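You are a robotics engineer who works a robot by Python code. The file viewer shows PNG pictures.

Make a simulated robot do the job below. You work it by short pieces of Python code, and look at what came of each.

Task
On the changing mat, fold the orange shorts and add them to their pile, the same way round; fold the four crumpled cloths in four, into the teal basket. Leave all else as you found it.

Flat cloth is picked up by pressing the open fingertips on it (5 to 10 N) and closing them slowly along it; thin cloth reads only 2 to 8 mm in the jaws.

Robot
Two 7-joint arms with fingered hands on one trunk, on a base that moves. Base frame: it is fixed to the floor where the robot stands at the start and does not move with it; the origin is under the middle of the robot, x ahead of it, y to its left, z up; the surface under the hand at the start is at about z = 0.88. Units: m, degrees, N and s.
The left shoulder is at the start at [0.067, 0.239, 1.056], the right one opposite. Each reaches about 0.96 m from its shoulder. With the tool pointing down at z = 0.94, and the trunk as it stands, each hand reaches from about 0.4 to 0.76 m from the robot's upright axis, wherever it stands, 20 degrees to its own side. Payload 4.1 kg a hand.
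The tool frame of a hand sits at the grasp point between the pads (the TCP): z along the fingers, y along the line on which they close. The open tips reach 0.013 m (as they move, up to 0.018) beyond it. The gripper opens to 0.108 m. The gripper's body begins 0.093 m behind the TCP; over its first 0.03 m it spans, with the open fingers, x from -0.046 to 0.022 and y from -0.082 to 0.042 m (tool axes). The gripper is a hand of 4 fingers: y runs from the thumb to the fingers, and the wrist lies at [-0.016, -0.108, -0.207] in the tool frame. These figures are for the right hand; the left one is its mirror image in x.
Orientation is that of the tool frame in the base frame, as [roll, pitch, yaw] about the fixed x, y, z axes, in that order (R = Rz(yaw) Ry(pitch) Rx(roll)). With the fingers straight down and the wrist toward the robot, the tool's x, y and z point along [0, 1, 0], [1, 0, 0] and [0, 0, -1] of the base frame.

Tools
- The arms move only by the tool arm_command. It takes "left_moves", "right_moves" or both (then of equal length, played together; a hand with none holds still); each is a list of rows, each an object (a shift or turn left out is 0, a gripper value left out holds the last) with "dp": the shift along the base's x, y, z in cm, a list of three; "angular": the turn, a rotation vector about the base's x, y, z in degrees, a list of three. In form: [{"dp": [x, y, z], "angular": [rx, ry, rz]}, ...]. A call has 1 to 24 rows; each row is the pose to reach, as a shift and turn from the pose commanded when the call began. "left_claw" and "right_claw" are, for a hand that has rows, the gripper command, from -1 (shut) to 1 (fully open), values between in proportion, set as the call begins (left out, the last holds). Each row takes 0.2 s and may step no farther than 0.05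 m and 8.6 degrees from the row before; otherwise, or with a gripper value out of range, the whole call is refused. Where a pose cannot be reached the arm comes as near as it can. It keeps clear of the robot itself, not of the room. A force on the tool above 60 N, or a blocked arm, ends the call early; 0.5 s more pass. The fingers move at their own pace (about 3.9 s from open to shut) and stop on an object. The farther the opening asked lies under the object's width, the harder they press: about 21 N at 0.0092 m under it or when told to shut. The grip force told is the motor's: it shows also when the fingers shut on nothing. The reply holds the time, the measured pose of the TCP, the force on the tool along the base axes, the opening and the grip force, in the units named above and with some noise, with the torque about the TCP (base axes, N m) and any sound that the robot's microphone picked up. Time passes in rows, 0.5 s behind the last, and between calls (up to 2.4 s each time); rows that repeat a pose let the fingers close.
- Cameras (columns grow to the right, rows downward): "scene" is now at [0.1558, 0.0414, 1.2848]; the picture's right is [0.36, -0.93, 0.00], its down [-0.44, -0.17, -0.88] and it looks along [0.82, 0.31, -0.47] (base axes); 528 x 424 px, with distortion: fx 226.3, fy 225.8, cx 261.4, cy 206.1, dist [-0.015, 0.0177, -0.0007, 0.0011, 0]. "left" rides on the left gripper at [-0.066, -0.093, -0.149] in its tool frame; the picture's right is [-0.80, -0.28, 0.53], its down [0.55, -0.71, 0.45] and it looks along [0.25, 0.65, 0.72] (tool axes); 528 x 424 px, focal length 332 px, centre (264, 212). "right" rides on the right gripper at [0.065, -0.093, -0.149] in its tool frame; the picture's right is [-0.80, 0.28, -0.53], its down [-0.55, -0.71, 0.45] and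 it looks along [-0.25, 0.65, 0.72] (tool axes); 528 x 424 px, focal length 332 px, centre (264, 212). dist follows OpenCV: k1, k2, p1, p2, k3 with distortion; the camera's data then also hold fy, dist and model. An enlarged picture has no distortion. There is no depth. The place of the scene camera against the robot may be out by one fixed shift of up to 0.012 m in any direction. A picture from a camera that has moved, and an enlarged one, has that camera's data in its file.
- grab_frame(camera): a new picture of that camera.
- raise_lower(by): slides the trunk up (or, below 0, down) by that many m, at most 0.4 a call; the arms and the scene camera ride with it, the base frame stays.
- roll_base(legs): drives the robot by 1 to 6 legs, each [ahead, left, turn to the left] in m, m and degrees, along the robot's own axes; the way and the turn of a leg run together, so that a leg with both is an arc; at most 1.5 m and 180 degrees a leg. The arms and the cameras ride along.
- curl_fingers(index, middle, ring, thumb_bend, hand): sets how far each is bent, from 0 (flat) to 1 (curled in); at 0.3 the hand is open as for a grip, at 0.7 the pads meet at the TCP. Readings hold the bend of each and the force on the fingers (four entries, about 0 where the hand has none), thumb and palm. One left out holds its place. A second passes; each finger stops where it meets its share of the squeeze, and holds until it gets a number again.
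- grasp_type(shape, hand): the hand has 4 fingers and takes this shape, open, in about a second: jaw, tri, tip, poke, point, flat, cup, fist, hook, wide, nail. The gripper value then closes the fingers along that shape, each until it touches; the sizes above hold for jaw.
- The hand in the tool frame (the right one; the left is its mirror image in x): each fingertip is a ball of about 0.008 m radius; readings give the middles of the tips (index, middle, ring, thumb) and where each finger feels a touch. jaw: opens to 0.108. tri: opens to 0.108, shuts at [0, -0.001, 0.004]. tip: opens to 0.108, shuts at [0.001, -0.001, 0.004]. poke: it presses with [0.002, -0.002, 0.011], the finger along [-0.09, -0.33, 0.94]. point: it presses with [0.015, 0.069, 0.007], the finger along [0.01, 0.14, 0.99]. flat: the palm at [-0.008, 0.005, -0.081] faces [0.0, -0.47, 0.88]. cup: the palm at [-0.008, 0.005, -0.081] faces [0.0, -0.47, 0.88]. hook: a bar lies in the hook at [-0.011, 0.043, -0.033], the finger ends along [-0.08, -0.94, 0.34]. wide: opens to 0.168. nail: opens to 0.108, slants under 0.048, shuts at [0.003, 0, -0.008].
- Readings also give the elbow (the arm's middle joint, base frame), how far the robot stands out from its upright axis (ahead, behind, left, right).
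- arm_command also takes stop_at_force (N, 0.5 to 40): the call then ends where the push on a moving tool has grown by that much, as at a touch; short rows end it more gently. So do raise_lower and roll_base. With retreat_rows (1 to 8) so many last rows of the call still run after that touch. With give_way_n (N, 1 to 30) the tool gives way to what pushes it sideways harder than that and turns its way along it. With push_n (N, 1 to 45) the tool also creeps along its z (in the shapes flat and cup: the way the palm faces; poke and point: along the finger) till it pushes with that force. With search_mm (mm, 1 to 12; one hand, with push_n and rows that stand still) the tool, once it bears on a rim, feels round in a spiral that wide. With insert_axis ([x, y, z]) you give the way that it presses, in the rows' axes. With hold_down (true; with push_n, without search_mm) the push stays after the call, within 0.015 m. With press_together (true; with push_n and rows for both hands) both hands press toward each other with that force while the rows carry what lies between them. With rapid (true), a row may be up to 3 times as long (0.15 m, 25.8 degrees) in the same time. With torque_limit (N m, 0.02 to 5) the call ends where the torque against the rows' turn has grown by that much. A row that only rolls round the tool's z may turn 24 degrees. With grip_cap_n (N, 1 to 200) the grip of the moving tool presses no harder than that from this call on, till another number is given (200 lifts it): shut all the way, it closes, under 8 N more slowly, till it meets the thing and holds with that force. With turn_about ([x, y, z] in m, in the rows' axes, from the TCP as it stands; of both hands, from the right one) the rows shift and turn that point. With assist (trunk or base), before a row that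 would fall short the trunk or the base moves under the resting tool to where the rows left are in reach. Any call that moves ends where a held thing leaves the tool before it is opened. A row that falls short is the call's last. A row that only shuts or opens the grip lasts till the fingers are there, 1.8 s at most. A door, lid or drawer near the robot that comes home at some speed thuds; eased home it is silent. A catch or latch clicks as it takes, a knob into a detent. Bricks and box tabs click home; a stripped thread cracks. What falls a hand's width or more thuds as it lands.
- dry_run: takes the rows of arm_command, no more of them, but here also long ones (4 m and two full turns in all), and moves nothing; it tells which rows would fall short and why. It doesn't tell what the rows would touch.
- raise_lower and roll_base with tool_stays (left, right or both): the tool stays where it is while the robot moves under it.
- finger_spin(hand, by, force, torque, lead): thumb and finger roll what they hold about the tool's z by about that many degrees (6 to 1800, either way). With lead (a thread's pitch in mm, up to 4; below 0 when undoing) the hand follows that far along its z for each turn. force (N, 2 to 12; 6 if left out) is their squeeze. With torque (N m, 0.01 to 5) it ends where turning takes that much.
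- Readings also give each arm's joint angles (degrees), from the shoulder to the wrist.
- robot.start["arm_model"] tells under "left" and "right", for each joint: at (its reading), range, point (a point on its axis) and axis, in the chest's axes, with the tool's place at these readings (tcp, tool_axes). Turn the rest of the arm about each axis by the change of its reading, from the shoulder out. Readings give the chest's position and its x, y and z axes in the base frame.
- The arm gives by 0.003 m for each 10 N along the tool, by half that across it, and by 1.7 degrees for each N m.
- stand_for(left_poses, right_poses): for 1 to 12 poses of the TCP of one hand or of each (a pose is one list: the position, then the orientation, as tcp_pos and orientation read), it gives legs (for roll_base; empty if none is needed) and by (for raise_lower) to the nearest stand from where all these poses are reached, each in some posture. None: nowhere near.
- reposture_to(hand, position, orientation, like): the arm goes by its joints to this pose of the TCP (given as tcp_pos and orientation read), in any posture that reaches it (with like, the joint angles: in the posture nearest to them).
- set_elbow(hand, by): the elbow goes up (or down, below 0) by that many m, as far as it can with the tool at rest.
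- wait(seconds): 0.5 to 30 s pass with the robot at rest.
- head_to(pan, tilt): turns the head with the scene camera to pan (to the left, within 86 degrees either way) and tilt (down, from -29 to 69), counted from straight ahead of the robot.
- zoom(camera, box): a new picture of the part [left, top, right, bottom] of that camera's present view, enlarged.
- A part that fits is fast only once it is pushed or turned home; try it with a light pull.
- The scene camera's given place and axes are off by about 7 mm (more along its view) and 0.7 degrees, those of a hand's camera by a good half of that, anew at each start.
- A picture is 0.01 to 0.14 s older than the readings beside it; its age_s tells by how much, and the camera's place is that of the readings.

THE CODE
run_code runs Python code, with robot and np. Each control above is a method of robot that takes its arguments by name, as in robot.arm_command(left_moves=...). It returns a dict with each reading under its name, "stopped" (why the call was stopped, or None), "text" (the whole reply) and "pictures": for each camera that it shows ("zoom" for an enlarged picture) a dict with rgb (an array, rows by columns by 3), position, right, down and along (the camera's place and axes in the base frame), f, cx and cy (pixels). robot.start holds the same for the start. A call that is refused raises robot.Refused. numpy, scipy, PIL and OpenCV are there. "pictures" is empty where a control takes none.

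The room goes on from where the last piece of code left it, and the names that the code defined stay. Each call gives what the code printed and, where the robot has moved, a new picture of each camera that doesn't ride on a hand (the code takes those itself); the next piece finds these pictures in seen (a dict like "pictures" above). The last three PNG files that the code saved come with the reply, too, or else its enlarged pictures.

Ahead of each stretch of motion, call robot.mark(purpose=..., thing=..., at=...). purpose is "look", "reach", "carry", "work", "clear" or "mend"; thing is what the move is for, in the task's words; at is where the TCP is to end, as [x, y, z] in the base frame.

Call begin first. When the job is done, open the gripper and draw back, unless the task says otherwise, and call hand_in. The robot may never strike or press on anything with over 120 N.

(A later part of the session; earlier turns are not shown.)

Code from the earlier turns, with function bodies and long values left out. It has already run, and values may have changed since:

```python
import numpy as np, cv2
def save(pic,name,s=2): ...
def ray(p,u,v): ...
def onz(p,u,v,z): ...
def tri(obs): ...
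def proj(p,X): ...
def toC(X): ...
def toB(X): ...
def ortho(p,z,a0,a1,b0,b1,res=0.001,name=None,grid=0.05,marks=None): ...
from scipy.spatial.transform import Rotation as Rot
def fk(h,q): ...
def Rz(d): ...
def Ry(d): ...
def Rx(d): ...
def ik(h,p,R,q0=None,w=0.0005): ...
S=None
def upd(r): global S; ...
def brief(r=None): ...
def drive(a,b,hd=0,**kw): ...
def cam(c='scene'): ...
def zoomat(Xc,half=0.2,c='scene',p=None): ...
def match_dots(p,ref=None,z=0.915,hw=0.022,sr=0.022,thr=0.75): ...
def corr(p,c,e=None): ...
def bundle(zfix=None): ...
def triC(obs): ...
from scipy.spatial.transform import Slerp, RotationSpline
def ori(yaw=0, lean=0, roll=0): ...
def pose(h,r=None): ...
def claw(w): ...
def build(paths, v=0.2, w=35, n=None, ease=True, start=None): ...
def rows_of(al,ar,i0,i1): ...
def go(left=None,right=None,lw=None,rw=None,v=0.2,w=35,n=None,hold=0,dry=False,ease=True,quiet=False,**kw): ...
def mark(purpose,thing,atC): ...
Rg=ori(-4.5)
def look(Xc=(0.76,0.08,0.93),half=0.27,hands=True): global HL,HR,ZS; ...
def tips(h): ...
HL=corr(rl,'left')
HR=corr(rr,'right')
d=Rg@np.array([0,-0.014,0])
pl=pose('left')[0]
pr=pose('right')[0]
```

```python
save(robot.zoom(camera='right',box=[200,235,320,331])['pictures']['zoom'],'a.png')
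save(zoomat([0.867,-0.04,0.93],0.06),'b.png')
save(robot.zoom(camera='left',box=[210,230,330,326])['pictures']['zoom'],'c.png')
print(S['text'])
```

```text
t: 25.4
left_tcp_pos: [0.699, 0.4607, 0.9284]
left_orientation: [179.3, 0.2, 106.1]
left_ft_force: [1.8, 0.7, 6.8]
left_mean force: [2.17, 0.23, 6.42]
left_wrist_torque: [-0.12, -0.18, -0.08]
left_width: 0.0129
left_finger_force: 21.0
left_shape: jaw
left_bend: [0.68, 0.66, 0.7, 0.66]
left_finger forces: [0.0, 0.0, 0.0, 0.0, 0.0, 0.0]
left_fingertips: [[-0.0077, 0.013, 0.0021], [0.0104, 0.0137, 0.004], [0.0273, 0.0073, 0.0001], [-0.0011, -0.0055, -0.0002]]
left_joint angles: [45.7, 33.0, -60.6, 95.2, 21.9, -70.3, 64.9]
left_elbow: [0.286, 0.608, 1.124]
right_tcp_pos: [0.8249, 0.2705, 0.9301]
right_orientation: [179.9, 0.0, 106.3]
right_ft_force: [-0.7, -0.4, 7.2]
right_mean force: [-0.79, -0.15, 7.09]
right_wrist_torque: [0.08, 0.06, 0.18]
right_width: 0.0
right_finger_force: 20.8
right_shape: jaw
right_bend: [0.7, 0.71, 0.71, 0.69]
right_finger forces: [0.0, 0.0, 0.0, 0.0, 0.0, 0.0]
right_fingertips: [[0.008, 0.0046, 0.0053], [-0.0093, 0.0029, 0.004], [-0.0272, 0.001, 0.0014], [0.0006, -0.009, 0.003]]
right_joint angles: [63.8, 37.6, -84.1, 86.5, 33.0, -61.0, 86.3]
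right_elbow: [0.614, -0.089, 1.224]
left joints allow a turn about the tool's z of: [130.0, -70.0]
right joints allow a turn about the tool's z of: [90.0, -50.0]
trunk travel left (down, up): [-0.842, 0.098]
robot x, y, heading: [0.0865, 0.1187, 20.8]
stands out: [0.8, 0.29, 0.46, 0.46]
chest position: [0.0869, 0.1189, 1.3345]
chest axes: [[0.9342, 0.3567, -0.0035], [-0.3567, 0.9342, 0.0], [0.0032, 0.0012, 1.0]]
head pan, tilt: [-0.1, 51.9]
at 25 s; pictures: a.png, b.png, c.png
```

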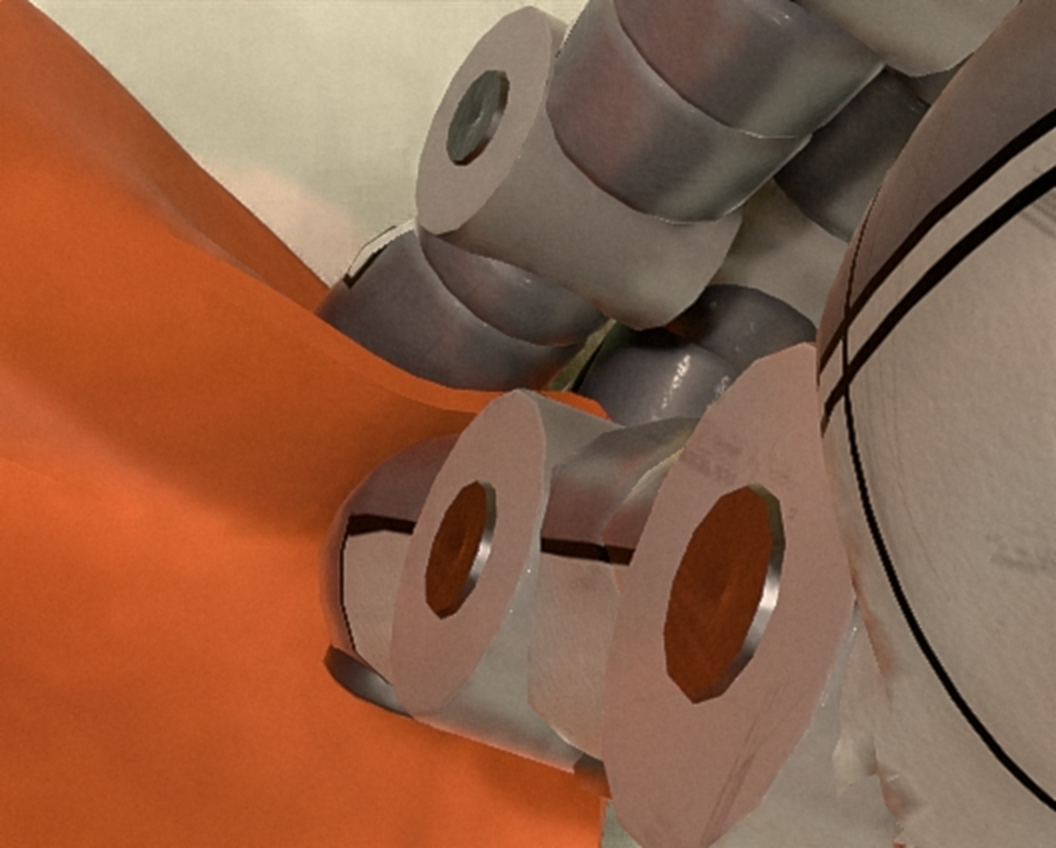

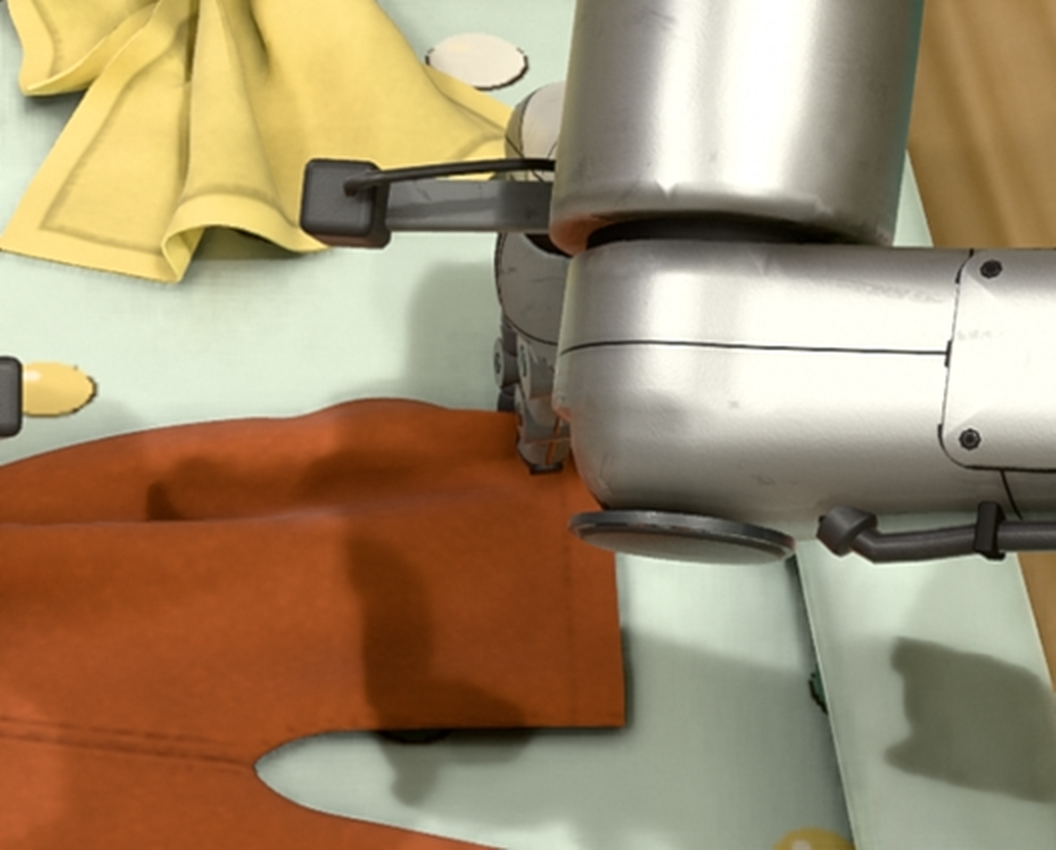

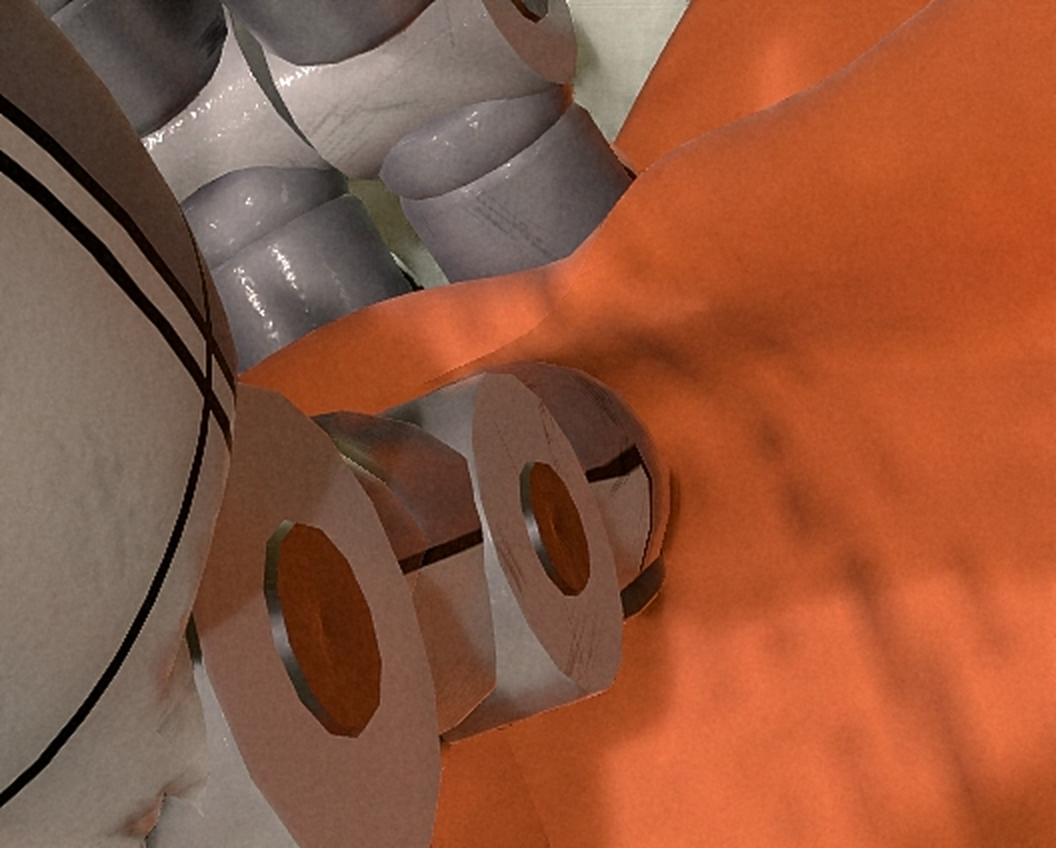

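```python
def pz(p,u,v,z): return toC(onz(p,u/2,v/2,z))
ZM=0.917
wn=pz(ZS,230,586,0.921);hn=pz(ZS,773,819,0.923);hi1=pz(ZS,795,528,0.922);hi2=pz(ZS,798,444,0.922);cr=pz(ZS,593,467,0.92);wm=pz(ZS,378,437,0.921)
print(wn,hn,hi1,hi2,cr,wm)
c0=(hi1+hi2)/2;ax=wm-c0;ax[2]=0;ax/=np.linalg.norm(ax);nrm=np.array([ax[1],-ax[0],0]);print(ax,nrm,np.degrees(np.arctan2(nrm[1],nrm[0])))
for h in ['left','right']:
    p=pose(h)[0];print(h,(p-c0)@nrm,(p-c0)@ax)
print('near',(wn-c0)@nrm,(wn-c0)@ax,(hn-c0)@nrm,(hn-c0)@ax)
def arc(h,end,top,yaw1,lean1,yaw0=None,lean0=0,k=6):
    p0,R0_=pose(h);end=np.array(end,float);out=[]
    sl=Slerp([0,1],Rot.from_matrix([R0_,ori(yaw1,lean1)]))
    for i in range(1,k+1):
        t=i/k;s=(1-np.cos(np.pi*t))/2
        p=p0+(end-p0)*s;p[2]+=top*np.sin(np.pi*t)
        out.append((p,sl(t).as_matrix()))
    return out
eL=c0+ax*0.232-nrm*0.078;eL[2]=0.945
eR=c0+ax*0.024-nrm*0.150;eR[2]=0.945
print(eL,eR)
Lp=arc('left',eL,0.048,-9,30);Rp=arc('right',eR,0.115,-9,30)
go(Lp,Rp,v=0.12,dry=True)
```

```text
[0.6638 0.2295 0.921 ] [ 0.5437 -0.0177  0.923 ] [ 0.6986 -0.0435  0.922 ] [ 0.7521 -0.0506  0.922 ] [0.7382 0.0546 0.92  ] [0.7567 0.1649 0.921 ]
[0.1464 0.9892 0.    ] [ 0.9892 -0.1464  0.    ] -8.417472116392634
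left 0.05657690535104464 0.24180158207199767
right 0.13913340802533483 0.02917215356740447
near -0.10134720677227649 0.2645125472110508 -0.18397254238849015 0.0023816895560430933
[0.6822 0.1939 0.945 ] [ 0.5805 -0.0013  0.945 ]
18 rows: every row is in reach
left fingertips at the last pose, as now bent (base frame): [[0.581, 0.416, 0.944], [0.58, 0.434, 0.944], [0.569, 0.45, 0.945], [0.563, 0.419, 0.938]]
right fingertips at the last pose, as now bent (base frame): [[0.548, 0.213, 0.94], [0.55, 0.196, 0.941], [0.55, 0.177, 0.942], [0.537, 0.203, 0.936]]
at 25 s; pictures: scene
```

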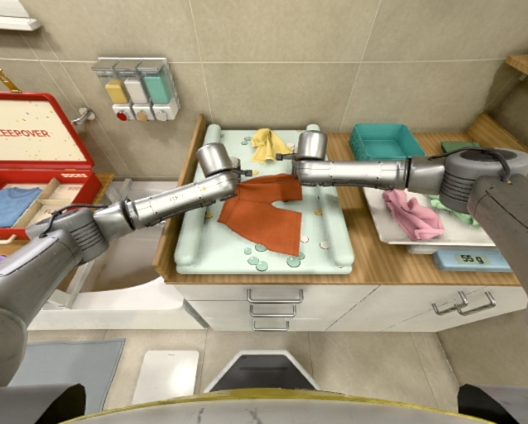

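```python
eL=c0+ax*0.241-nrm*0.072;eL[2]=0.947
eR=c0+ax*0.028-nrm*0.148;eR[2]=0.947
Lp=arc('left',eL,0.045,-8.5,30);Rp=arc('right',eR,0.112,-8.5,30)
mark('work','orange shorts, fold leg on leg',eR)
go(Lp,Rp,v=0.12)
look((0.68,0.08,0.93),0.25)
```

```text
L C=[0.6872 0.2026 0.9425] rpy=[  0.2 -29.4  -8.6] F=[-2.  -1.7 -0.1] w=0.0068 g=20.8 ff=[0.0, 0.0, 0.0, 0.1, 0.1, 0.1] q=[ 21  42 -64 117 -29 -63  82]
R C=[0.5824 0.0028 0.9457] rpy=[  0.5 -29.8  -8.7] F=[-0.3  3.2  1.1] w=0.0000 g=20.8 ff=[0.0, 0.0, 0.1, 0.0, 0.0, 0.0] q=[  44   33 -104  125  -27 -113  113]
base C=[0.123  0.0804] hd=0.1 chest z=1.335 out=[0.61, 0.29, 0.54, 0.47] t=29.5
at 30 s; pictures: scene, a.png, b.png, c.png
```

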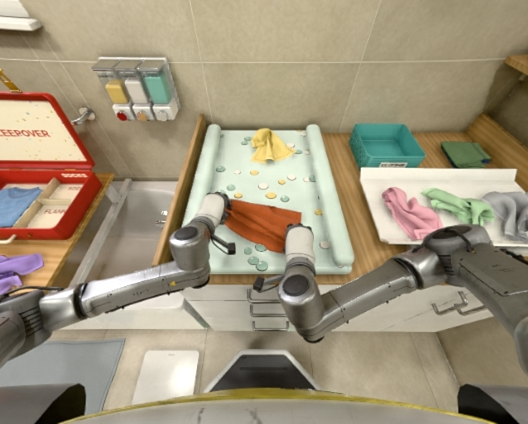

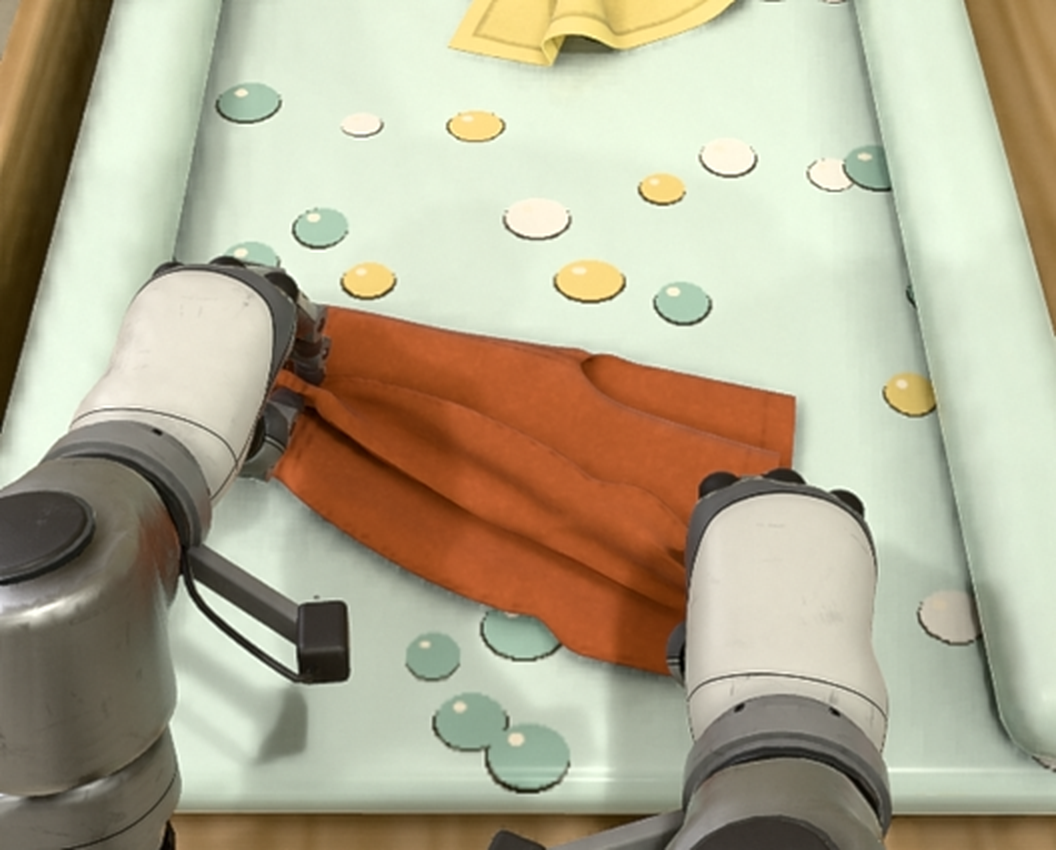

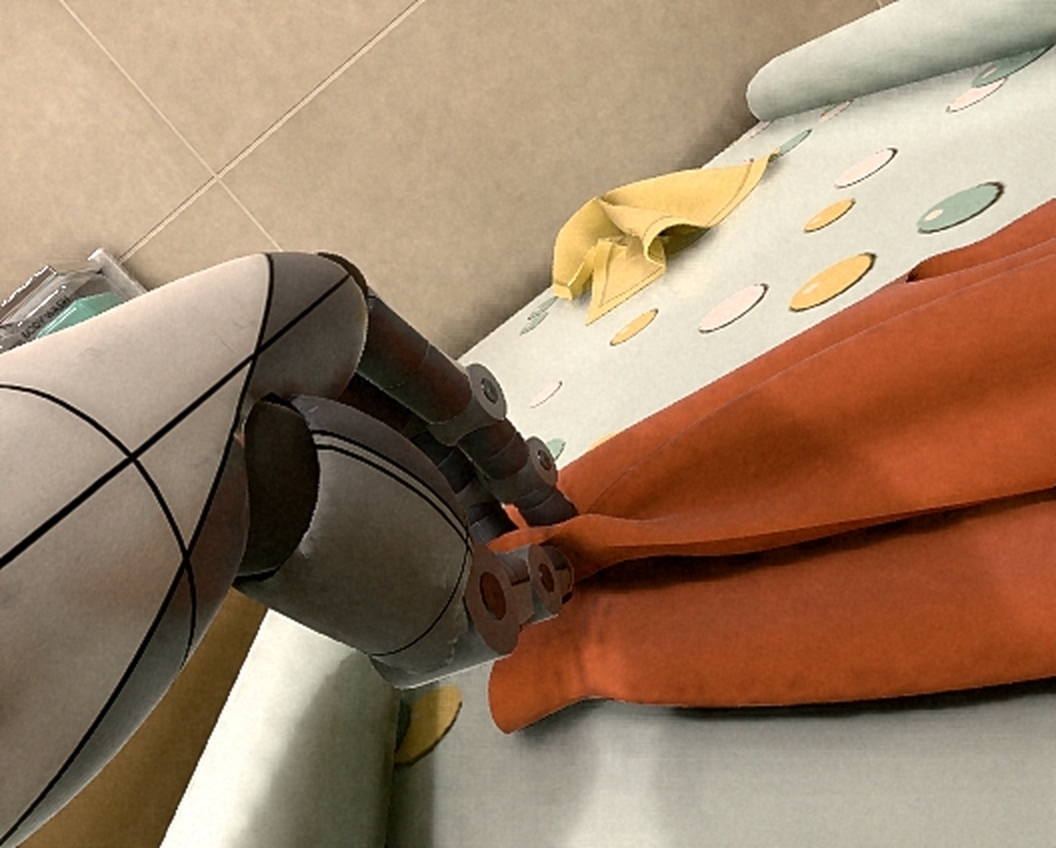

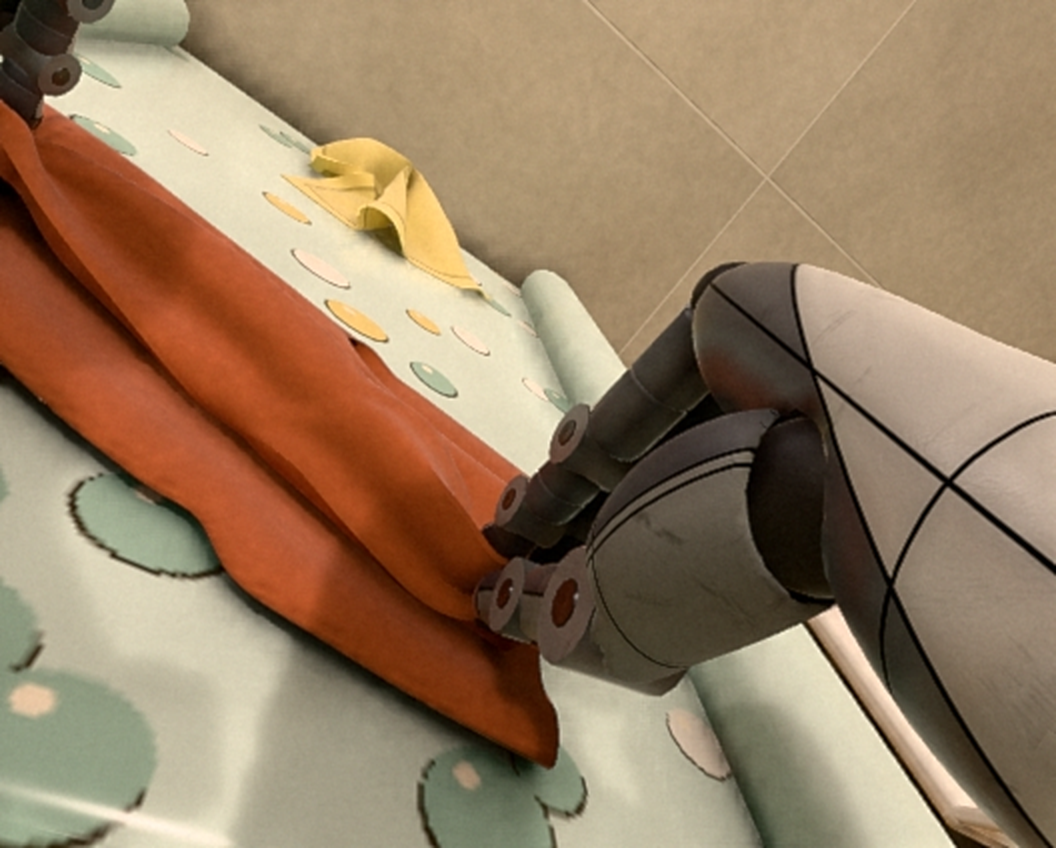

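```python
Z=corr(zoomat((0.66,0.08,0.93),0.16),'scene');save(Z,'a.png')
ortho(Z,0.93,0.52,0.80,-0.08,0.27,res=0.0004,name='b.png',marks=[pose('left')[0],pose('right')[0],wn,hn,hi1]);
save(robot.zoom(camera='right',box=[130,160,330,400])['pictures']['zoom'],'c.png')
```

```text
at 30 s; pictures: a.png, b.png, c.png
```

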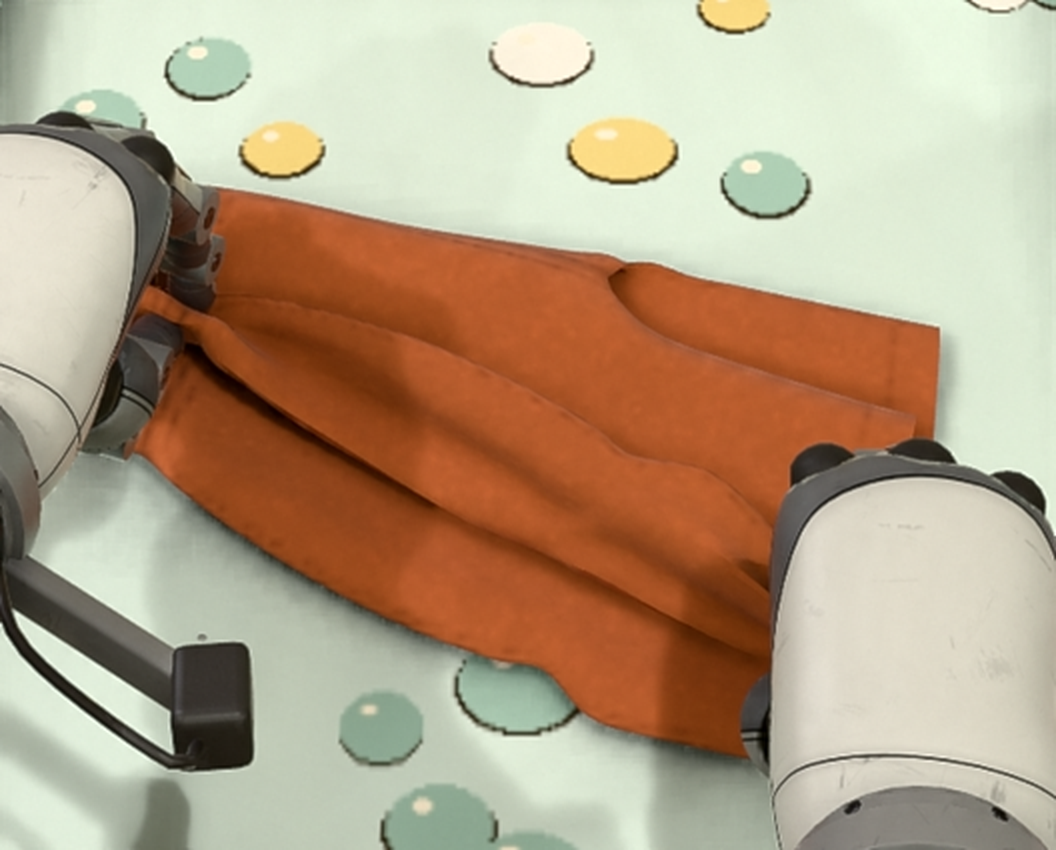

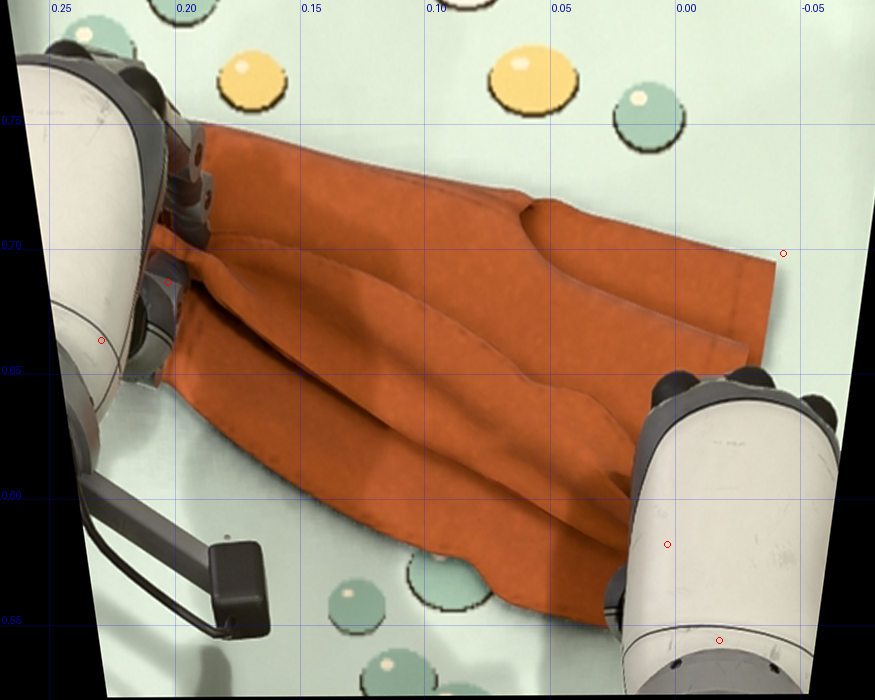

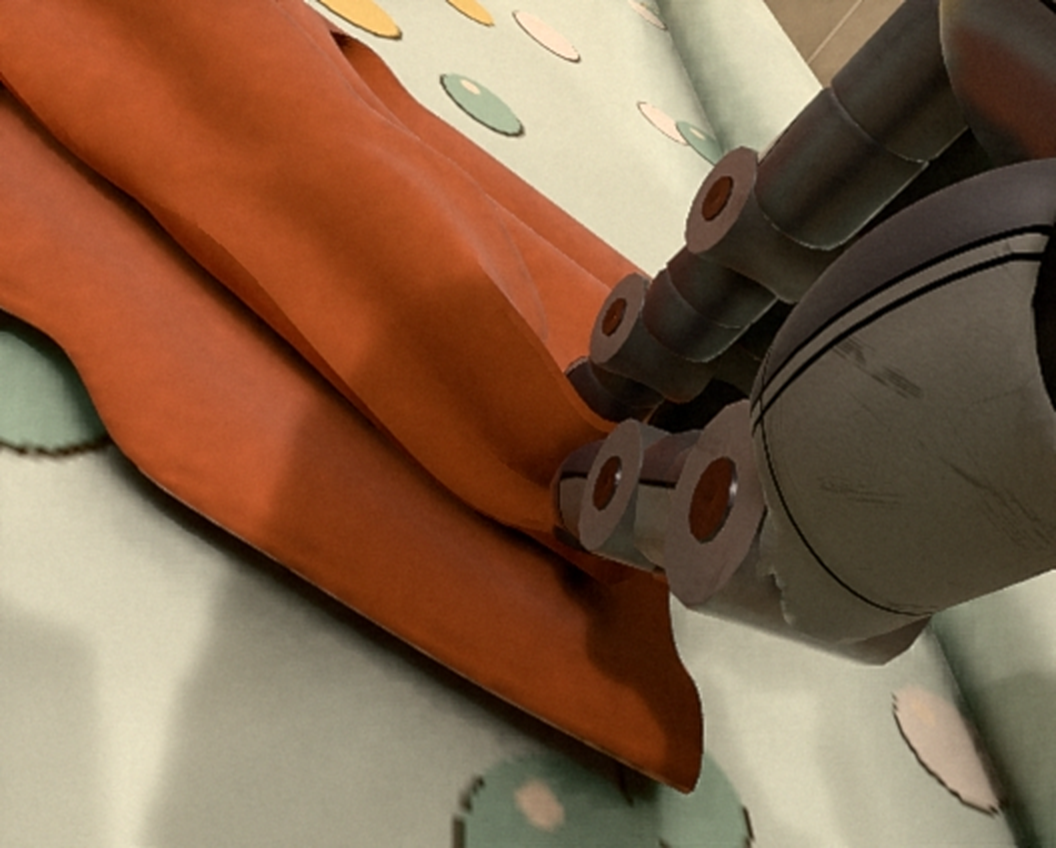

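```python
pl=pose('left')[0];pr=pose('right')[0]
mark('clear','orange shorts',pr+[0,0,0.015])
go([(pl+[0.004,0,0.014],None)],[(pr+[0.008,0,0.014],None)],lw=0.05,rw=0.05,n=8,ease=False)
look((0.66,0.08,0.93),0.18)
```

```text
L C=[0.692  0.2021 0.9564] rpy=[  0.2 -29.4  -8.5] F=[-0.5  1.  -0.8] w=0.0493 g=0.1 ff=[0.0, 0.0, 0.1, 0.0, 0.0, 0.0] q=[ 23  42 -64 118 -28 -64  81]
R C=[0.591  0.0026 0.9587] rpy=[  0.5 -29.7  -8.6] F=[-1.3  0.8  1.1] w=0.0509 g=0.0 ff=[0.0, 0.1, 0.0, 0.0, 0.1, 0.0] q=[  34   33  -91  125  -34 -107  100]
base C=[0.1229 0.0805] hd=0.1 chest z=1.335 out=[0.62, 0.29, 0.54, 0.47] t=32.4
at 32 s; pictures: scene, a.png, b.png, c.png
```

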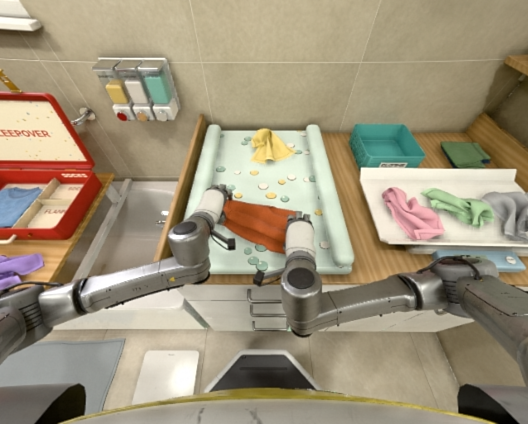

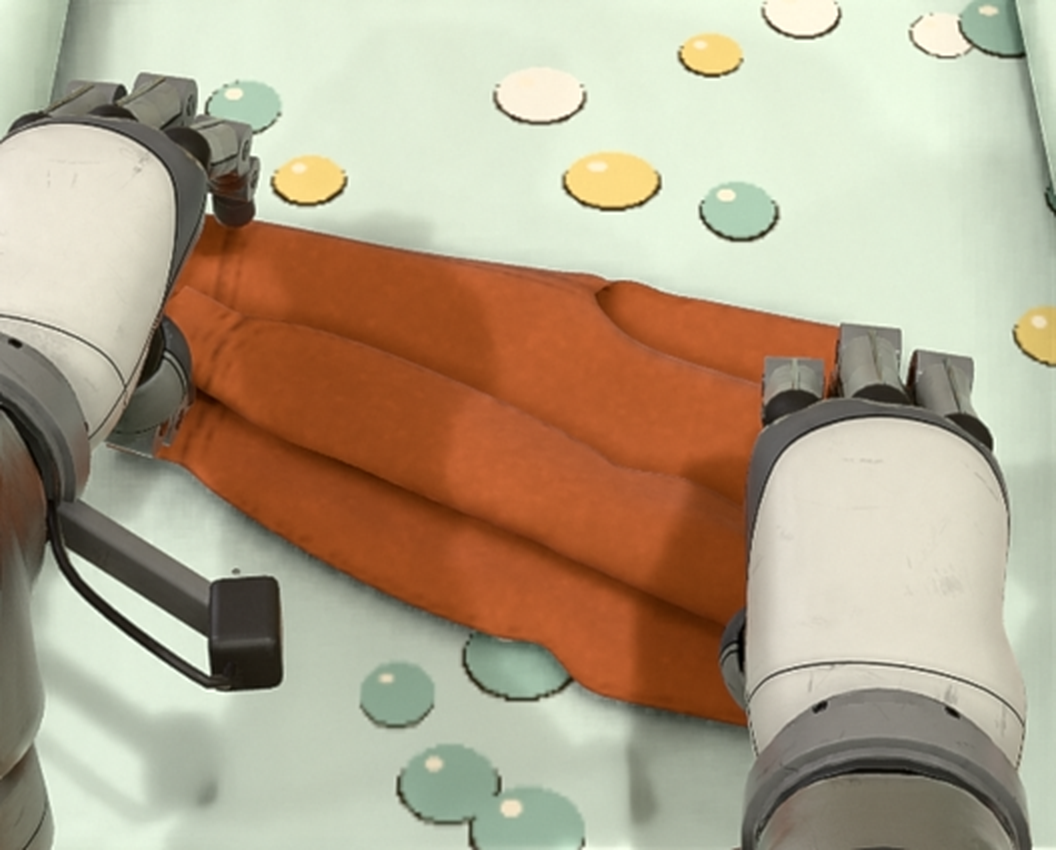

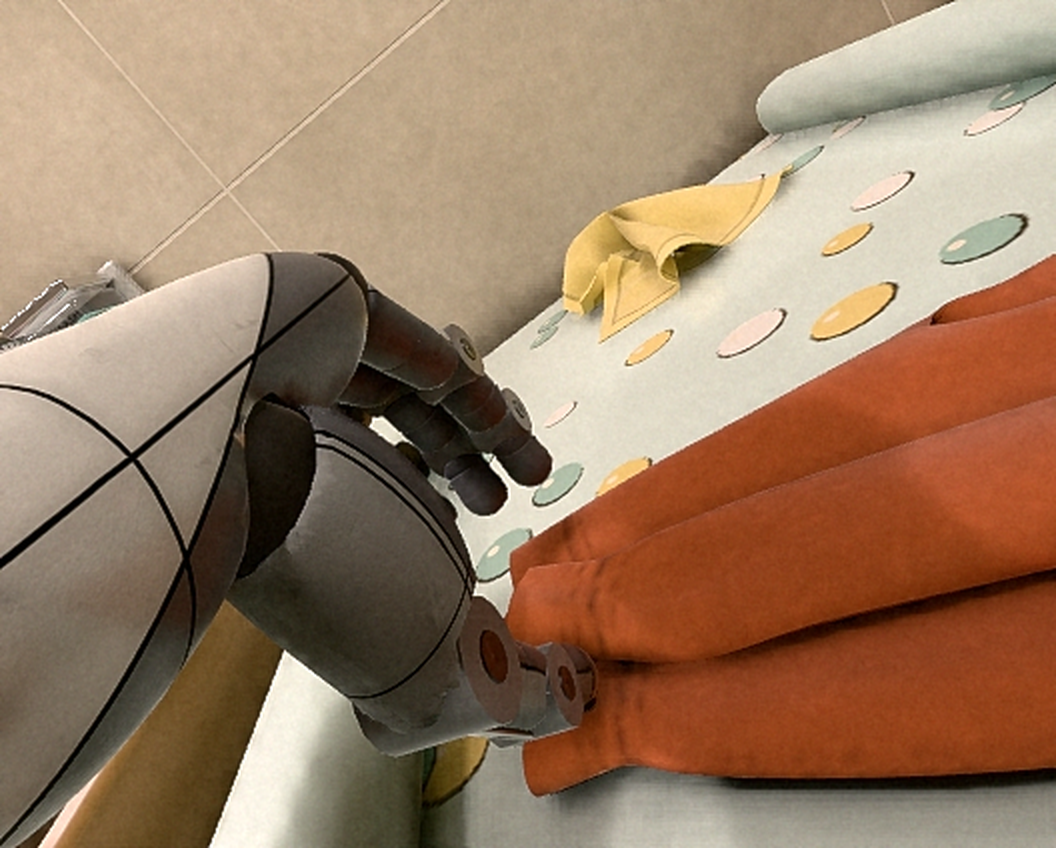

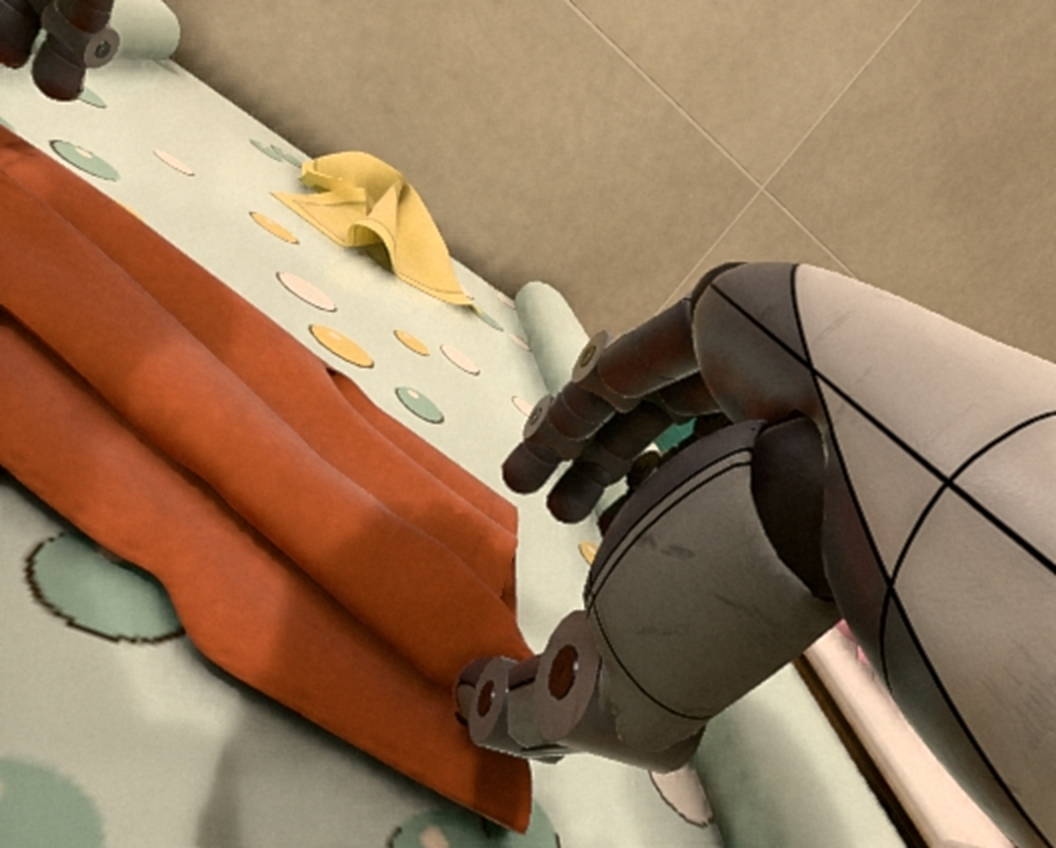

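```python
print('strip waist corner',triC([(ZS,186,286),(HL,531,566)]))
print('strip band end',triC([(ZS,240,316),(HL,600,558)]))
print('flap waist fold',triC([(ZS,242,219),(HL,572,514)]))
print('bottom band',triC([(ZS,186,463),(HL,634,766)]))
print('crotch',triC([(ZS,597,292),(HL,932,321),(HR,328,370)]))
print('notch',triC([(ZS,682,478),(HR,400,515)]))
print('bottom notch',triC([(ZS,545,643),(HR,163,580)]))
save(robot.zoom(camera='right',box=[170,200,310,420])['pictures']['zoom'],'a.png')
save(robot.zoom(camera='left',box=[220,220,440,410])['pictures']['zoom'],'b.png')
ortho(ZS,0.93,0.52,0.80,-0.08,0.27,res=0.0004,name='c.png',marks=list(tips('left'))+list(tips('right')));
print(tips('left'),tips('right'))
```

```text
strip waist corner (array([0.7011, 0.2055, 0.9499]), array([0.0005, 0.0005]))
strip band end (array([0.694 , 0.1869, 0.9424]), array([0.0003, 0.0003]))
flap waist fold (array([0.7447, 0.1923, 0.9338]), array([0.001, 0.001]))
bottom band (array([0.6475, 0.2043, 0.9199]), array([0.0013, 0.0013]))
crotch (array([0.7175, 0.0625, 0.9271]), array([0.0005, 0.0007, 0.0007]))
notch (array([0.63  , 0.0319, 0.9357]), array([0.0048, 0.0048]))
bottom notch (array([0.5818, 0.0814, 0.9172]), array([0.0003, 0.0003]))
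[[0.7204 0.1895 0.9684]
 [0.7246 0.208  0.9695]
 [0.7249 0.2238 0.9729]
 [0.6644 0.2092 0.9377]] [[ 0.6224  0.0063  0.9712]
 [ 0.6195 -0.011   0.971 ]
 [ 0.6148 -0.03    0.9746]
 [ 0.5639  0.0047  0.9392]]
at 32 s; pictures: a.png, b.png, c.png
```

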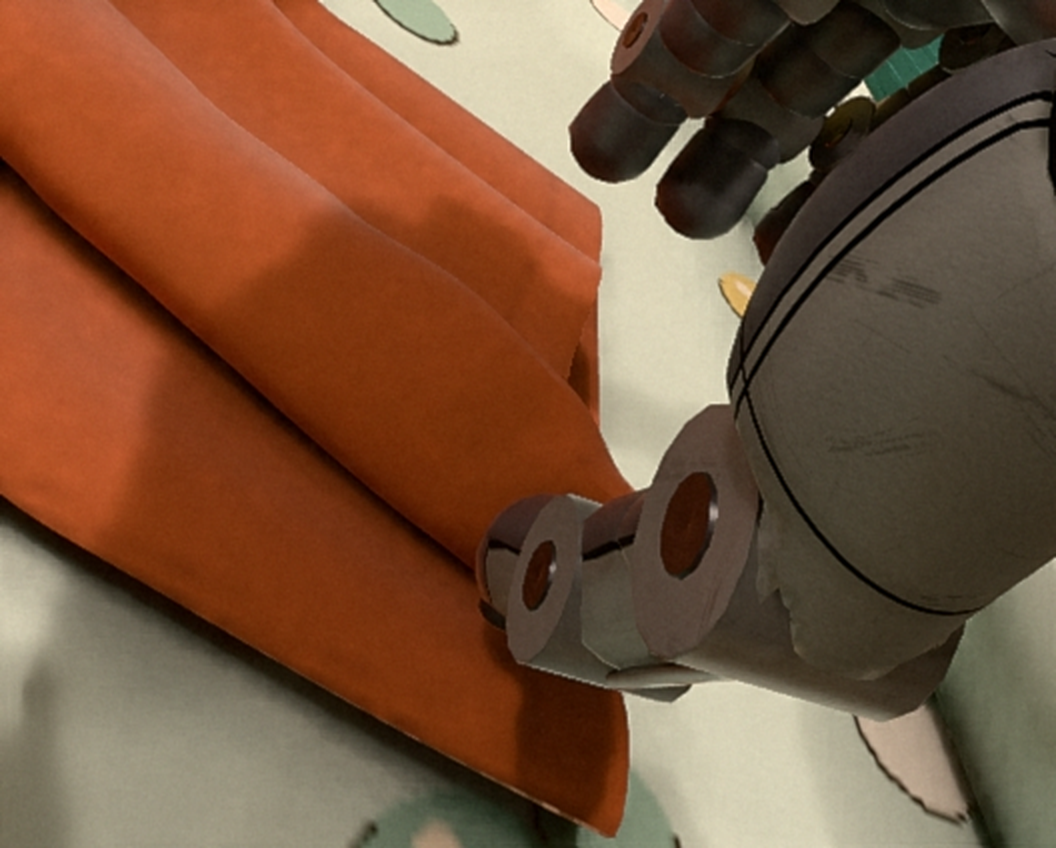

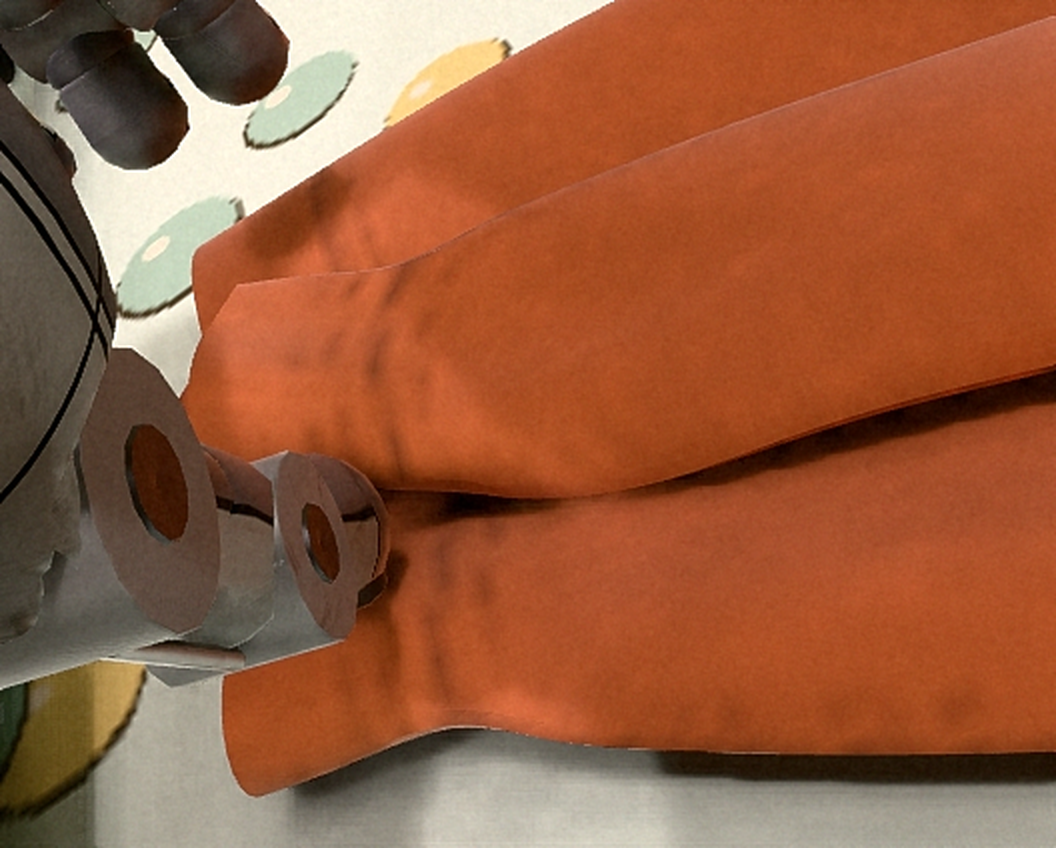

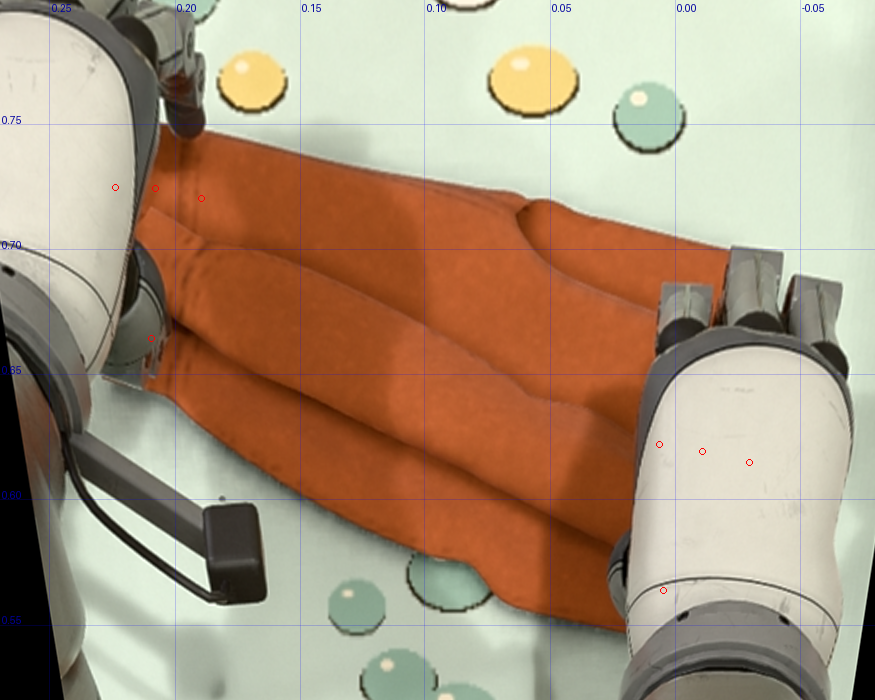

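```python
def tcp_for_finger(tip,R,w): return np.array(tip,float)-R@np.array([0,w/2+0.007,0.004])
RL=ori(-28,-15);RR=ori(-8,-15);W=0.07
dL=np.array([-0.93,0.36,0]);dR=np.array([-0.96,0.26,0])
sL=np.array([0.711,0.158,0.938]);sR=np.array([0.650,0.015,0.934])
up=np.array([0,0,1.])
Lp=[(tcp_for_finger(sL+up*0.04,ori(-20,5),W),ori(-20,5)),(tcp_for_finger(sL+up*0.015,RL,W),RL),(tcp_for_finger(sL,RL,W),RL)]
Rp=[(tcp_for_finger(sR+up*0.04,ori(-8,5),W),ori(-8,5)),(tcp_for_finger(sR+up*0.015,RR,W),RR),(tcp_for_finger(sR,RR,W),RR)]
print(Lp[0][0],Rp[0][0])
go(Lp,Rp,v=0.08,dry=True)
mark('mend','orange shorts, turned-back edge',Rp[-1][0])
go(Lp,Rp,v=0.08,lw=W,rw=W)
look((0.66,0.08,0.93),0.18)
print(tips('left'),tips('right'))
```

```text
[0.6714 0.1724 0.9783] [0.6082 0.0209 0.9743]
9 rows: every row is in reach
left fingertips at the last pose, as now bent (base frame): [[0.599, 0.392, 0.941], [0.602, 0.41, 0.941], [0.605, 0.426, 0.945], [0.537, 0.411, 0.959]]
right fingertips at the last pose, as now bent (base frame): [[0.593, 0.249, 0.936], [0.597, 0.232, 0.936], [0.602, 0.214, 0.94], [0.533, 0.224, 0.954]]
L C=[0.6753 0.1764 0.9531] rpy=[ -0.   15.  -27.9] F=[-0.7  1.5 -0.1] w=0.0690 g=0.1 ff=[0.0, 0.1, 0.0, 0.1, 0.0, 0.0] q=[ 49  43 -65 118  44 -78  52]
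R C=[0.6109 0.0205 0.9488] rpy=[-0.4 14.8 -7.8] F=[-1.2 -0.2  1.5] w=0.0688 g=0.1 ff=[0.1, 0.0, 0.0, 0.0, 0.0, 0.1] q=[  37   29  -60  124   25 -108   85]
base C=[0.1229 0.0805] hd=0.1 chest z=1.335 out=[0.64, 0.29, 0.51, 0.44] t=34.7
[[0.7061 0.1496 0.9386]
 [0.7152 0.167  0.9378]
 [0.725  0.1814 0.9419]
 [0.6403 0.2005 0.9607]] [[ 0.6513  0.0231  0.9342]
 [ 0.6477  0.0053  0.9345]
 [ 0.6484 -0.0124  0.9375]
 [ 0.569   0.0229  0.957 ]]
at 35 s; pictures: scene, a.png, b.png, c.png
```

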